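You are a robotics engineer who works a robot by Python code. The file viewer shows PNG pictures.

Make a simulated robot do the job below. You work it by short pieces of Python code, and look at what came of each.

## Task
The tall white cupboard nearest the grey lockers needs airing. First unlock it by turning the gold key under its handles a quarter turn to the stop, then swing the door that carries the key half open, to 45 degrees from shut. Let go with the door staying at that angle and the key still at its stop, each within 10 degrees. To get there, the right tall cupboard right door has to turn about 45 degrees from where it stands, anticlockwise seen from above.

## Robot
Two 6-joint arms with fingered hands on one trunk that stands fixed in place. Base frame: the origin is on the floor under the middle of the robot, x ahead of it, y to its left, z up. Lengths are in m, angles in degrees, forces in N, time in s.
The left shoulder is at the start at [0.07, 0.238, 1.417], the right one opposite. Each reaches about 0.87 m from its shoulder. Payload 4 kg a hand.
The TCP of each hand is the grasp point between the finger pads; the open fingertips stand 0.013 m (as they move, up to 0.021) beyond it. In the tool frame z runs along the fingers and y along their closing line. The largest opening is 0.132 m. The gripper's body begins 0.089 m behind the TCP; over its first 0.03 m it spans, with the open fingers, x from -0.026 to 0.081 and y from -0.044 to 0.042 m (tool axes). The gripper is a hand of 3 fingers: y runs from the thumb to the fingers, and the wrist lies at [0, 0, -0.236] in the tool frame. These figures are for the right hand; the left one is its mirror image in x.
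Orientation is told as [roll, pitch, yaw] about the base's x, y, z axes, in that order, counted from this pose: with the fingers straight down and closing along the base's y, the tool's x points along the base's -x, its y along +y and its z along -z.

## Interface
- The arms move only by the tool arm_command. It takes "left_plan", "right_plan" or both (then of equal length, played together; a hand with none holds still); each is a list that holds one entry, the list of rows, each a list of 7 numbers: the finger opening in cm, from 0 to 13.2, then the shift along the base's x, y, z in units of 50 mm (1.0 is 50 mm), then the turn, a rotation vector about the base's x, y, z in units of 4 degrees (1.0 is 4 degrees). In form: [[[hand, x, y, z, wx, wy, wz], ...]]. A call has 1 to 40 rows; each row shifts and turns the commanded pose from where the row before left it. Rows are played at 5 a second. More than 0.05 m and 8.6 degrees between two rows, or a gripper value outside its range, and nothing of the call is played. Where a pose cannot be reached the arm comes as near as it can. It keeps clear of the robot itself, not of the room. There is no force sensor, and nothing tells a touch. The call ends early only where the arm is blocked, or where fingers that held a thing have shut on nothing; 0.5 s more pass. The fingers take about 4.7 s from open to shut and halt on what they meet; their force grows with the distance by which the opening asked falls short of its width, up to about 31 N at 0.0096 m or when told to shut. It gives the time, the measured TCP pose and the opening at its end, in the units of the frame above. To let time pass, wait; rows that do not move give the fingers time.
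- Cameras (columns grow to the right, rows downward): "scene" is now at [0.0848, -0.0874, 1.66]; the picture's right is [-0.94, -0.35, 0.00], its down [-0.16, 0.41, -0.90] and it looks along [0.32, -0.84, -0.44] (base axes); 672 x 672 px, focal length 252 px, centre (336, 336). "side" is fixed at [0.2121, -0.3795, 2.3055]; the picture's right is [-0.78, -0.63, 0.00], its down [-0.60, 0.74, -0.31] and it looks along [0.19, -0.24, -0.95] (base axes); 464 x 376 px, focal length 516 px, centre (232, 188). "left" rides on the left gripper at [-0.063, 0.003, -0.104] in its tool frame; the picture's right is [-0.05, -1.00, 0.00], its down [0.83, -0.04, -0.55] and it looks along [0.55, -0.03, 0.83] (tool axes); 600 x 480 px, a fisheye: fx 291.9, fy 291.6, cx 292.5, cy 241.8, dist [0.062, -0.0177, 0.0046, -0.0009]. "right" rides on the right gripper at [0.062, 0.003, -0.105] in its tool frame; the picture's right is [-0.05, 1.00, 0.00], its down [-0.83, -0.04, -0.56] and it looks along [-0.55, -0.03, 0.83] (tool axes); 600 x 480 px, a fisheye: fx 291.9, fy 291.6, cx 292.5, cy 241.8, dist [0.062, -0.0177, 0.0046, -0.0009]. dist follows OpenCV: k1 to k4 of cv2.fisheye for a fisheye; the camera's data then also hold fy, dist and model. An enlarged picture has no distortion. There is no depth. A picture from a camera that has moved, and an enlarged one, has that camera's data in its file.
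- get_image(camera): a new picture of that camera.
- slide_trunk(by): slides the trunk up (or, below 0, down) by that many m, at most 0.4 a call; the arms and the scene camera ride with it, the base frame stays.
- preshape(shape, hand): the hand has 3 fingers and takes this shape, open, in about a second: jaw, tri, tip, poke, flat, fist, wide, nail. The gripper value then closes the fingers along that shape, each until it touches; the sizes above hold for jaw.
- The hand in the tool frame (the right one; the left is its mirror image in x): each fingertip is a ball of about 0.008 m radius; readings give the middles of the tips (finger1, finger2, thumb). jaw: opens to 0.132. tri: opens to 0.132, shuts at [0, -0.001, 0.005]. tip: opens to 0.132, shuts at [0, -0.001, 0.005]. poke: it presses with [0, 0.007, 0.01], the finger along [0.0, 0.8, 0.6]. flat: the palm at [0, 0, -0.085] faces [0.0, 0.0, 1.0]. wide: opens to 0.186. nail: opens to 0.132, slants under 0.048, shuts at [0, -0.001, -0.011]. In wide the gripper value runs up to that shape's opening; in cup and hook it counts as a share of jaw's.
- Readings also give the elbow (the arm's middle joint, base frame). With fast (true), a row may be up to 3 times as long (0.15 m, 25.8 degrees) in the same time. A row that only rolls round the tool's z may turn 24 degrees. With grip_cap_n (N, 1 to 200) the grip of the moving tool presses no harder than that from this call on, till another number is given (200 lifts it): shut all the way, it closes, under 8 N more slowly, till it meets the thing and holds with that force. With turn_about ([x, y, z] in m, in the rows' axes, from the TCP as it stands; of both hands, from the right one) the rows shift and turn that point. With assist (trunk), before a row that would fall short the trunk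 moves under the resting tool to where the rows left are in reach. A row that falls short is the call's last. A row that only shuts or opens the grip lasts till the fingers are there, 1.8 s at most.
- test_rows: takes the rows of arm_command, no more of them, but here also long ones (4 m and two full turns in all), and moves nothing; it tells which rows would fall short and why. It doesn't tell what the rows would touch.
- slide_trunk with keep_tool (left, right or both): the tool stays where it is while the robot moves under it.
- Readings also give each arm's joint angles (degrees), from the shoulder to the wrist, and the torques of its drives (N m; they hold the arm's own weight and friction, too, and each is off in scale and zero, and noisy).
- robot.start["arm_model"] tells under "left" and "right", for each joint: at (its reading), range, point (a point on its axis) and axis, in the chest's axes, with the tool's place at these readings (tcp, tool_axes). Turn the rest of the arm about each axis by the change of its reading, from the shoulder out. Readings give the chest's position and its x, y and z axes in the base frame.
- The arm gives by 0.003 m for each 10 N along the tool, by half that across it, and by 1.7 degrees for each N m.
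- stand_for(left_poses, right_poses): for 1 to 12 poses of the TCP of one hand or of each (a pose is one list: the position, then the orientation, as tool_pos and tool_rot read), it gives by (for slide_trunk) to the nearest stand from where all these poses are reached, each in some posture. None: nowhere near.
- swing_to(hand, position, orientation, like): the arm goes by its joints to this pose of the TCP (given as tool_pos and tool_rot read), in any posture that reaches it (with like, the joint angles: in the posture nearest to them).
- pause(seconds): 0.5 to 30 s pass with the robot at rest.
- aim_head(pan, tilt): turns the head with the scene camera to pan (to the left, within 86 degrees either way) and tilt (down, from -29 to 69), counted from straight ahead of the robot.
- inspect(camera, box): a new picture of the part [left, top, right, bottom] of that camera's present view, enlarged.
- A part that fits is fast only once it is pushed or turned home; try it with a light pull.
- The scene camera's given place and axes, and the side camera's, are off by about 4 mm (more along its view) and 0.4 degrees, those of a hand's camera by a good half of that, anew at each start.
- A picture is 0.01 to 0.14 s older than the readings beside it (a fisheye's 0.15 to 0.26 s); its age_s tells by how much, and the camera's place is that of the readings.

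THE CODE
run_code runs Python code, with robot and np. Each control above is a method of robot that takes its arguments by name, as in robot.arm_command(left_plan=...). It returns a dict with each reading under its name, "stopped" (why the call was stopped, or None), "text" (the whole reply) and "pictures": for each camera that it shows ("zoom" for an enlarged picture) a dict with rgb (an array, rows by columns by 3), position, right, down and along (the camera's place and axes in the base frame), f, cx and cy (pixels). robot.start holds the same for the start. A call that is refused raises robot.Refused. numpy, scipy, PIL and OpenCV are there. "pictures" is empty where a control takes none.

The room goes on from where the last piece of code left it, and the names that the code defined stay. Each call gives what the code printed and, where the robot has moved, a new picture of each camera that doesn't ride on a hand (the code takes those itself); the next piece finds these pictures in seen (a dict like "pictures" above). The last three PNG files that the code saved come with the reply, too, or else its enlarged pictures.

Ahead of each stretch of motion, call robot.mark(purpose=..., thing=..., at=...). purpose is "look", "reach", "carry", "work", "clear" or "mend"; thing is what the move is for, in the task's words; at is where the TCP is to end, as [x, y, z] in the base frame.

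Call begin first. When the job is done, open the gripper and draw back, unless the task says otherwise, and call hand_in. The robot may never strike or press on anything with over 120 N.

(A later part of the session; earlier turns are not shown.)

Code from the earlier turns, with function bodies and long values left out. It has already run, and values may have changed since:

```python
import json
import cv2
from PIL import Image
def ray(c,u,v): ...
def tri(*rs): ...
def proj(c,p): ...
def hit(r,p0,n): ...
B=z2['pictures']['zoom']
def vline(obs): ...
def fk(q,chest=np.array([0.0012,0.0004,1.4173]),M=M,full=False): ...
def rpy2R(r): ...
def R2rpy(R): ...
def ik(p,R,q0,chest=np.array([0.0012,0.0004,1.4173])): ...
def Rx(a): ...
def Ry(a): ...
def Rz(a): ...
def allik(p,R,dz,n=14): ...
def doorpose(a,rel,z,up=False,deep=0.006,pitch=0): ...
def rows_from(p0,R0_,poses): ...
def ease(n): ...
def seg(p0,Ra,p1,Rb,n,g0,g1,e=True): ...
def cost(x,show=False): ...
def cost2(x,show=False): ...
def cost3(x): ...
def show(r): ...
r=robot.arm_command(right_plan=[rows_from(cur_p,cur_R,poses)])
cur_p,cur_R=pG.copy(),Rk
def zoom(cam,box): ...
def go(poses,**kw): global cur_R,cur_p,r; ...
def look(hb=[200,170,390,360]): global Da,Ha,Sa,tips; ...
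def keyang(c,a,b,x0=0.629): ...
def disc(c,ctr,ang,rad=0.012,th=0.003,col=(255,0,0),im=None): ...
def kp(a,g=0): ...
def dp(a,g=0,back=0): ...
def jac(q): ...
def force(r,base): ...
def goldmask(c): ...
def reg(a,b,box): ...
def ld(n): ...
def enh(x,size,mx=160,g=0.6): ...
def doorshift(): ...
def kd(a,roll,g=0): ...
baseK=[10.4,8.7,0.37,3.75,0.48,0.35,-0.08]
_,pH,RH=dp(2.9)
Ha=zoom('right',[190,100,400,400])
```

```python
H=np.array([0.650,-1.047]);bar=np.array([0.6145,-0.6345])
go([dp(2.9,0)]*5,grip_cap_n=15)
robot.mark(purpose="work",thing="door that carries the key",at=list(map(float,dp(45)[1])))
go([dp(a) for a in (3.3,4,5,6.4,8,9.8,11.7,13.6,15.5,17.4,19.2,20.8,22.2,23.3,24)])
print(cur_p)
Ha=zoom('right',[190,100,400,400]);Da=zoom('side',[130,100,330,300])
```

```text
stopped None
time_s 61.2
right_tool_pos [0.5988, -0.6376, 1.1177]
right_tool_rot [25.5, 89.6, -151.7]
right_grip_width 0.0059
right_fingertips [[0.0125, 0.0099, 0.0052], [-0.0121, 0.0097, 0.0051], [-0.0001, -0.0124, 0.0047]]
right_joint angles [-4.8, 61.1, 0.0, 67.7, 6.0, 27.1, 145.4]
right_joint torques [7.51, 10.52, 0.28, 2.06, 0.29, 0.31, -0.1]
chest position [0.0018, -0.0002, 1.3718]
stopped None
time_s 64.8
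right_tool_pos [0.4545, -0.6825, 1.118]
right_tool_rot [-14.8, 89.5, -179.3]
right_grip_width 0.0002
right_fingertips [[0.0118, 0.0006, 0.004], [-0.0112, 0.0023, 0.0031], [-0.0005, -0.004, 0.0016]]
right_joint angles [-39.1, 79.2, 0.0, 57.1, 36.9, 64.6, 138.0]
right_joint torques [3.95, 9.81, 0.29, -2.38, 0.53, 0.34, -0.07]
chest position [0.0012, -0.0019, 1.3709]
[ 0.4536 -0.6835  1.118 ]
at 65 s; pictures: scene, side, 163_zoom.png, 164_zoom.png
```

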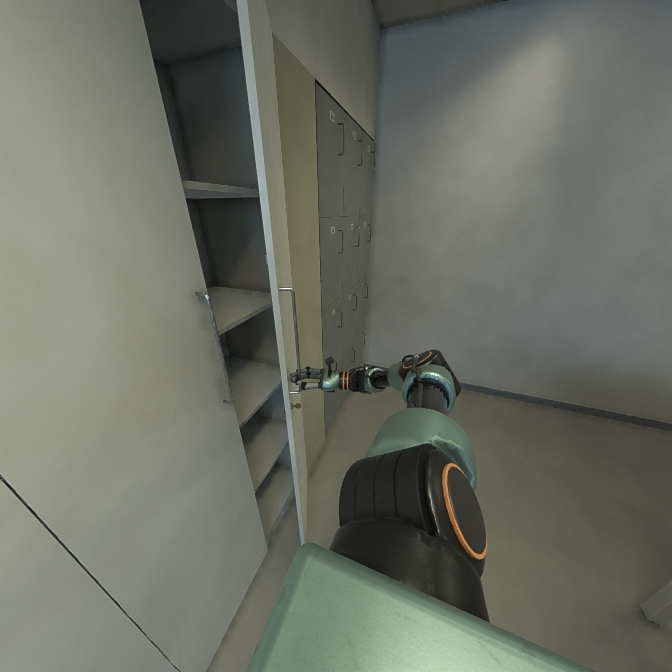

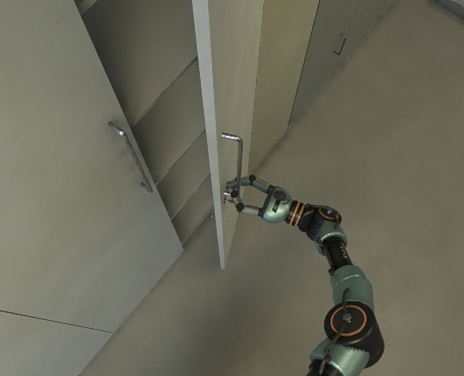

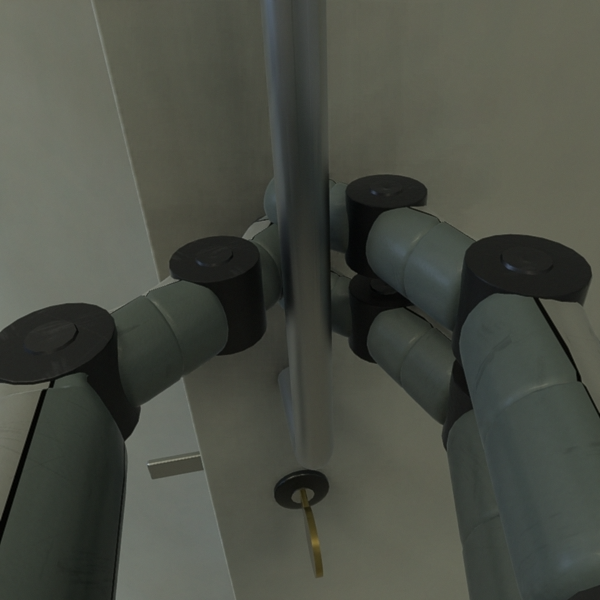

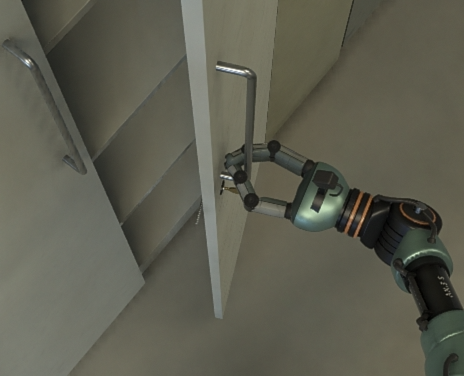

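```python
def doorang(c,uv):
    p0=hit(ray(B,187,50),[0,0,1.42],[0,0,1]);p=hit(ray(c,*uv),[0,0,1.42],[0,0,1])
    d=(p-p0)[:2];chord=np.linalg.norm(d)
    return d,np.degrees(2*np.arcsin(chord/2/0.413)),2*np.degrees(np.arctan2(-d[1],-d[0]))
print(doorang(Da,(218,67)))
tp=np.array(r['right_tool_pos']);tR=rpy2R(r['right_tool_rot'])
# bar from its two edges in the hand picture
o,d1=ray(Ha,272,150);_,d2=ray(Ha,328,150)
a1=np.arctan2(d1[1],d1[0]);a2=np.arctan2(d2[1],d2[0]);print(np.degrees(a1-a2))
rose=hit(ray(Ha,302,492),[0,0,0.998],[0,0,1]);print('rose',rose,tR.T@(rose-tp))
c=json.load(open('pics/158_zoom.json'));c={k:(np.array(v) if isinstance(v,list) else v) for k,v in c.items()}
print(hit(ray(c,308,464),[0,0,0.998],[0,0,1]))
```

```text
(array([-0.1813, -0.0404]), np.float64(25.994157005851584), np.float64(25.123124119312415))
6.384076822957713
rose [ 0.4705 -0.6738  0.998 ] [-0.1199 -0.0039  0.0187]
[ 0.6287 -0.635   0.998 ]
at 65 s; pictures: none, as the robot has not moved
```

```python
def dq(a,g=0,back=0): return dp(a,g,back-0.008)
poses=[dq(a) for a in (25.8,26.8,28.2,29.9,31.7,33.5,35.3,37.1,38.8,40.4,41.8,43,43.9,44.5,44.9,45)]
t=robot.test_rows(right_plan=[rows_from(cur_p,cur_R,poses)])['text'];print(t)
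assert 'every row is in reach' in t
go(poses)
print(cur_p)
Ha=zoom('right',[150,100,400,400]);Da=zoom('side',[210,130,410,330]);Sa=zoom('scene',[280,270,440,430])
```

```text
every row is in reach
right fingertips at the last pose, as now bent (base frame): [[0.349, -0.78, 1.13], [0.349, -0.781, 1.106], [0.347, -0.775, 1.118]]
stopped None
time_s 68.4
right_tool_pos [0.3463, -0.7792, 1.1172]
right_tool_rot [-7.1, 89.6, 178.9]
right_grip_width 0.0002
right_fingertips [[0.0117, 0.0026, 0.0049], [-0.0114, 0.0032, 0.0046], [0.0006, -0.0058, 0.0037]]
right_joint angles [-42.8, 74.4, 0.0, 37.9, 39.4, 77.0, 144.0]
right_joint torques [0.02, 9.83, 0.4, -3.58, 0.66, 0.35, -0.11]
chest position [0.0008, -0.0018, 1.3709]
[ 0.3452 -0.7792  1.118 ]
at 68 s; pictures: scene, side, 168_zoom.png, 169_zoom.png, 170_zoom.png
```

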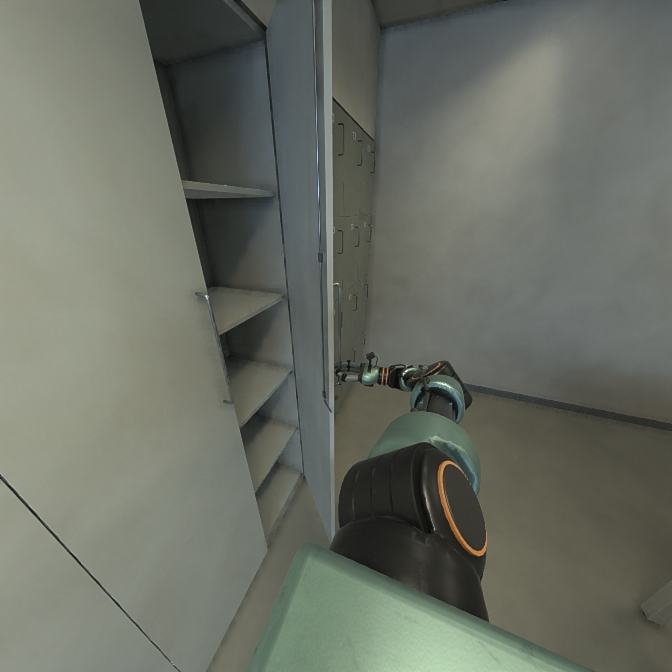

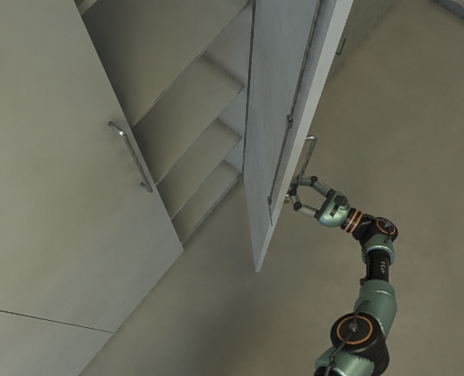

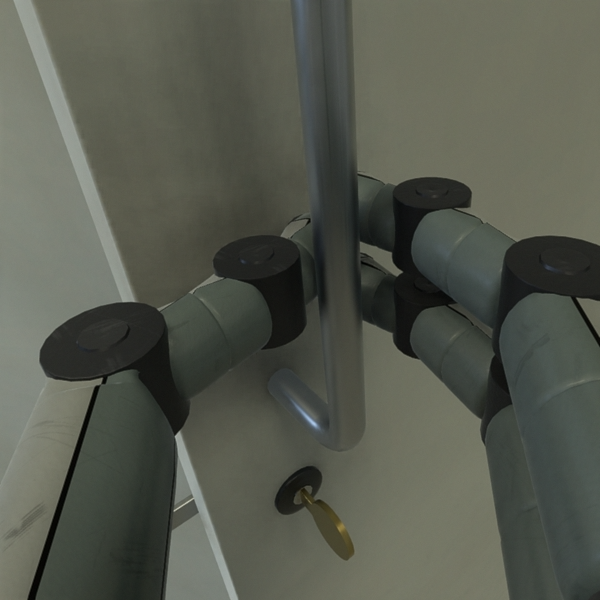

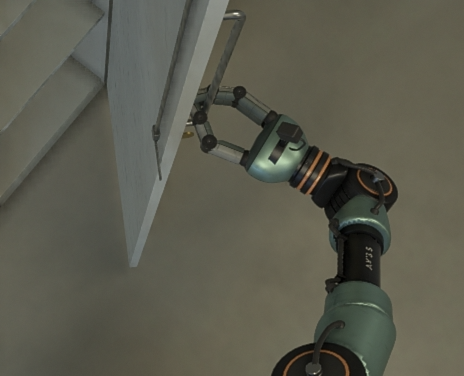

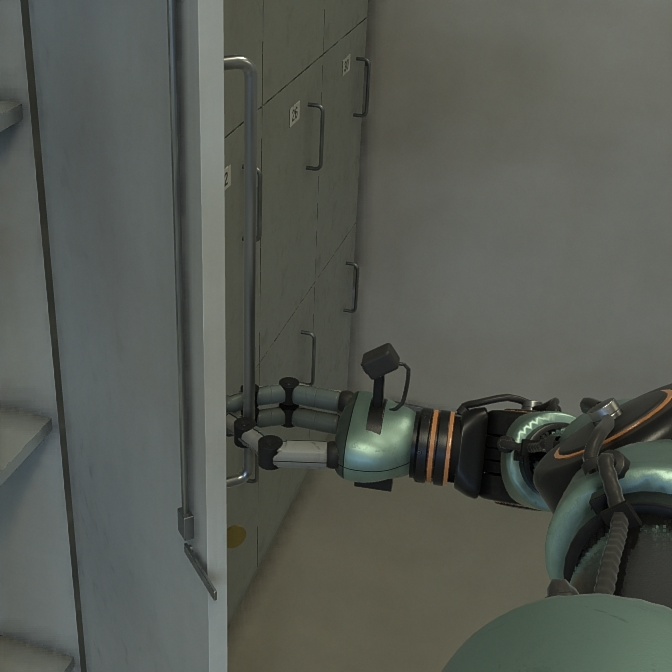

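```python
zax=cur_R[:,2];p0=cur_p.copy()
poses=[(1.9,p0,cur_R)]
for b,g in ((0.002,2.3),(0.006,2.7),(0.013,3.1),(0.023,3.6),(0.036,4.1),(0.052,4.6),(0.07,5.1),(0.088,5.6),(0.104,6.0),(0.117,6.4),(0.126,6.8),(0.13,7)):
    e=max(0,b-0.036)/0.094
    poses.append((g,p0-zax*b+np.array([0,0.028,-0.02])*e**1.3,cur_R))
t=robot.test_rows(right_plan=[rows_from(cur_p,cur_R,poses)])['text'];print(t)
assert 'every row is in reach' in t
robot.mark(purpose="clear",thing="door that carries the key",at=list(map(float,poses[-1][1])))
go(poses)
P=robot.get_image(camera='right')['pictures']['right']
u=proj(P,[0.345,-0.768,0.999]);print(u)
Ha=zoom('right',[int(u[0])-55,int(u[1])-55,int(u[0])+35,int(u[1])+35]);Da=zoom('side',[190,120,350,280])
Image.fromarray(P['rgb']).save('a.png');Image.fromarray(Ha['rgb']).save('b.png');Image.fromarray(cv2.resize(Da['rgb'],None,fx=2,fy=2,interpolation=cv2.INTER_CUBIC)).save('c.png')
```

```text
every row is in reach
right fingertips at the last pose, as now bent (base frame): [[0.221, -0.767, 1.11], [0.221, -0.767, 1.086], [0.218, -0.758, 1.098]]
stopped None
time_s 72.6
right_tool_pos [0.2158, -0.764, 1.0988]
right_tool_rot [-5.5, 89.7, -179.3]
right_grip_width 0.0695
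right_fingertips [[0.0118, 0.0437, 0.0058], [-0.0125, 0.0422, 0.0045], [0.0005, -0.0441, 0.0035]]
right_joint angles [-62.7, 69.8, 0.0, 38.0, 52.2, 92.1, 137.7]
right_joint torques [-4.28, 6.28, 0.2, -4.28, 0.67, 0.33, -0.13]
chest position [0.0014, -0.0011, 1.3709]
[316.9122 246.6161]
at 73 s; pictures: scene, side, a.png, b.png, c.png
```

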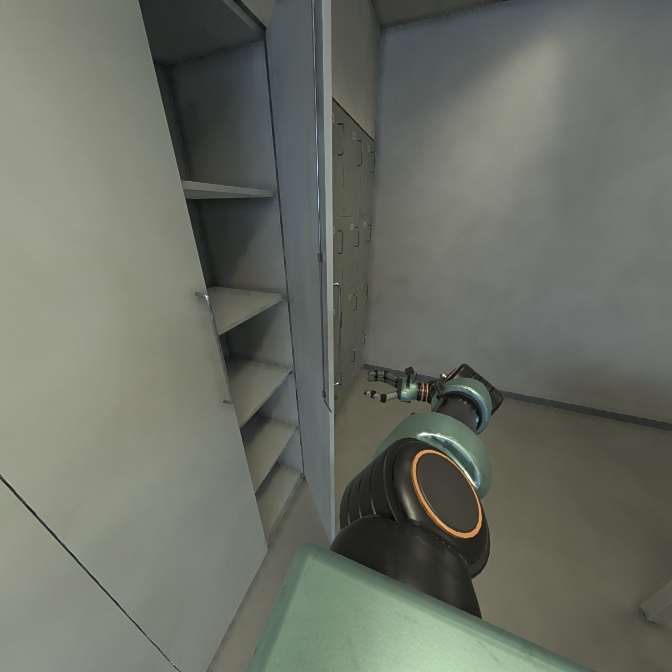

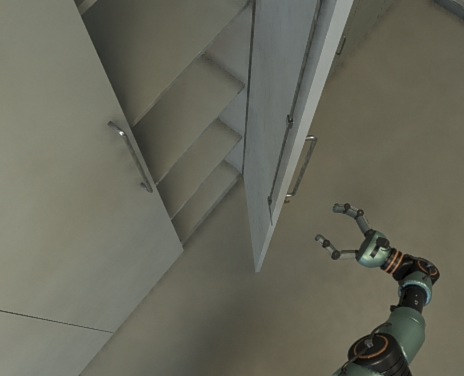

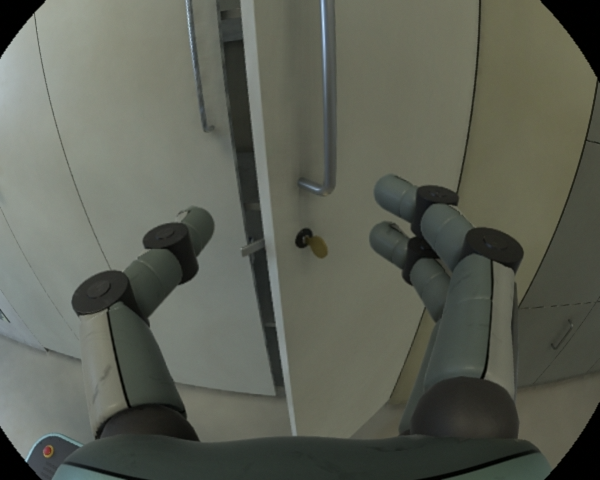

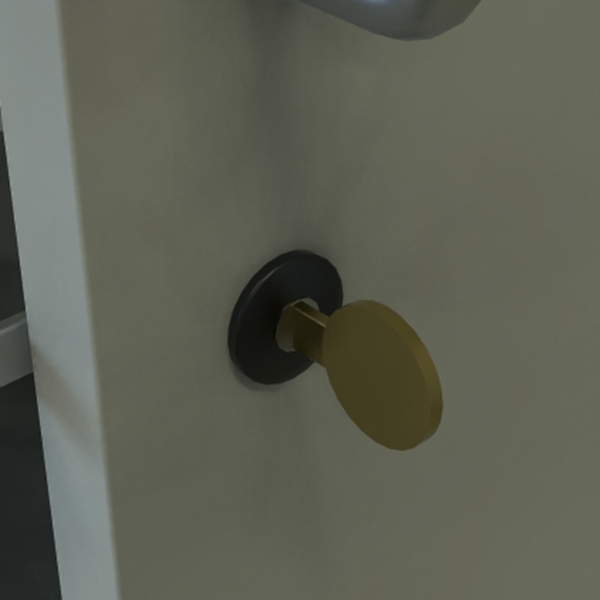

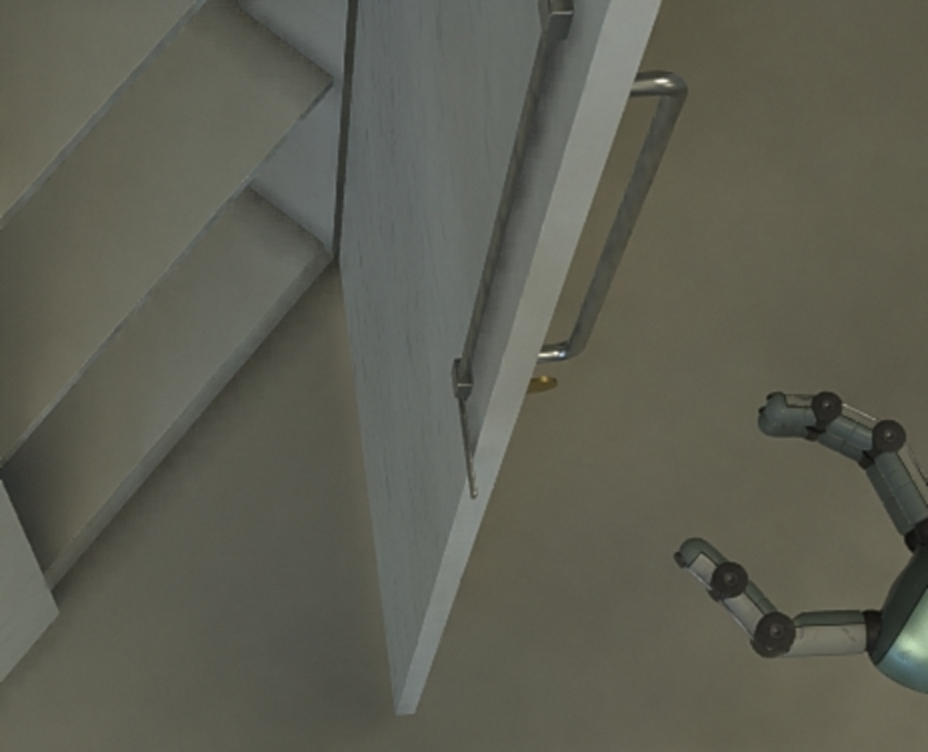

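```python
a=hit(ray(Da,340/2,262/2),[0,0,0.06],[0,0,1]);b=hit(ray(Da,395/2,714/2),[0,0,0.06],[0,0,1]);d=b-a
print('door from bottom edge',np.degrees(np.arctan2(-d[0],d[1])))
ro=hit(ray(Ha,289,320),[0,0,0.998],[0,0,1]);d=ro[:2]-H;print('door from rosette',np.degrees(np.arctan2(-d[0],d[1])))
robot.pause(seconds=2)
Ha2=zoom('right',[int(u[0])-55,int(u[1])-55,int(u[0])+35,int(u[1])+35]);Da2=zoom('side',[190,120,350,280])
print('drift px',reg(Da,Da2,(300,25,355,70)),reg(Ha,Ha2,(310,285,455,465)))
print('left door',doorshift()[0])
ctr=hit(ray(Ha2,382.5,374.5),[0,0,0.998],[0,0,1]);ims=[]
for ang in (80,90):
    im=Ha2['rgb'].copy()
    for s in (-1,1):
        Pp=np.array([proj(Ha2,ctr+Rz(45)@Rx(ang)@np.array([0.0112*np.cos(t),0.0112*np.sin(t),s*0.00125])) for t in np.linspace(0,6.3,60)])
        cv2.polylines(im,[Pp.round().astype(np.int32)],True,(255,0,0),1)
    ims.append(cv2.resize(im[260:490,270:500],(600,600)))
Image.fromarray(np.hstack(ims)).save('a.png')
```

```text
door from bottom edge 45.059577886867245
door from rosette 44.84106717271129
drift px (array([0.01, 0.  ], dtype=float32), 1.0) (array([3.11, 3.4 ], dtype=float32), 0.987)
left door (array([-0.1,  0.2]), 0.98)
at 75 s; pictures: scene, side, a.png
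```

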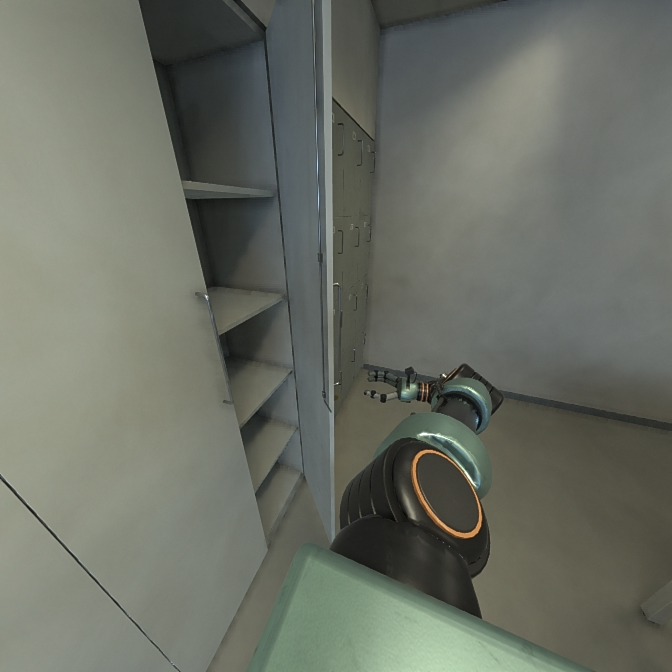

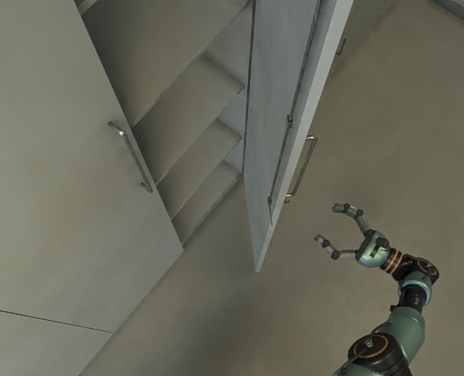

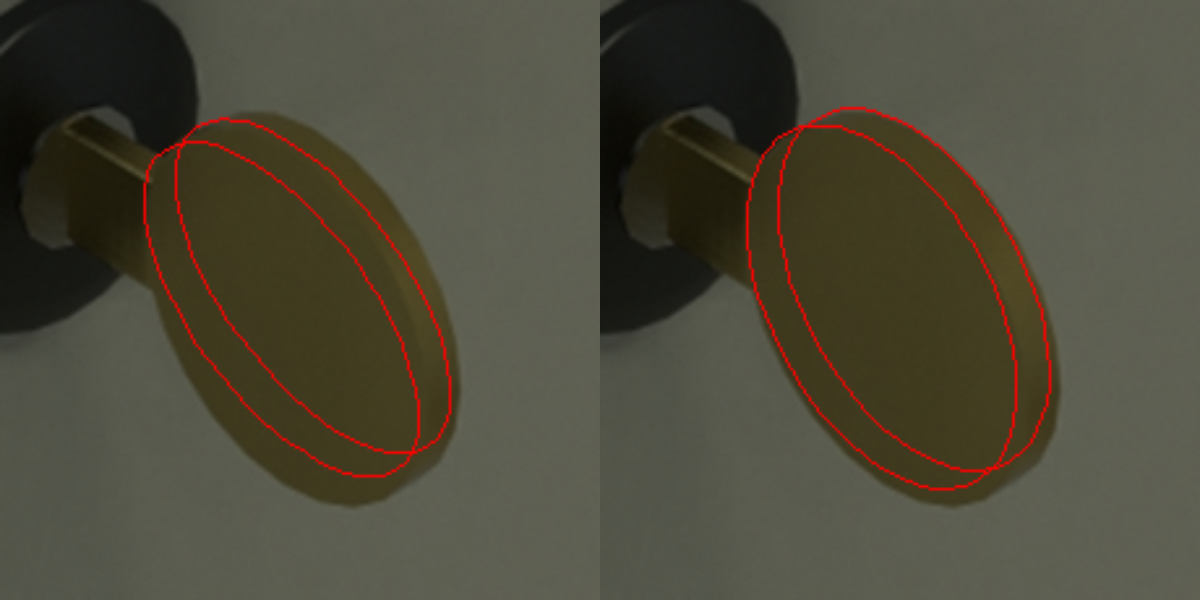

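Request:
hand_in()

```text
Handed in.
```

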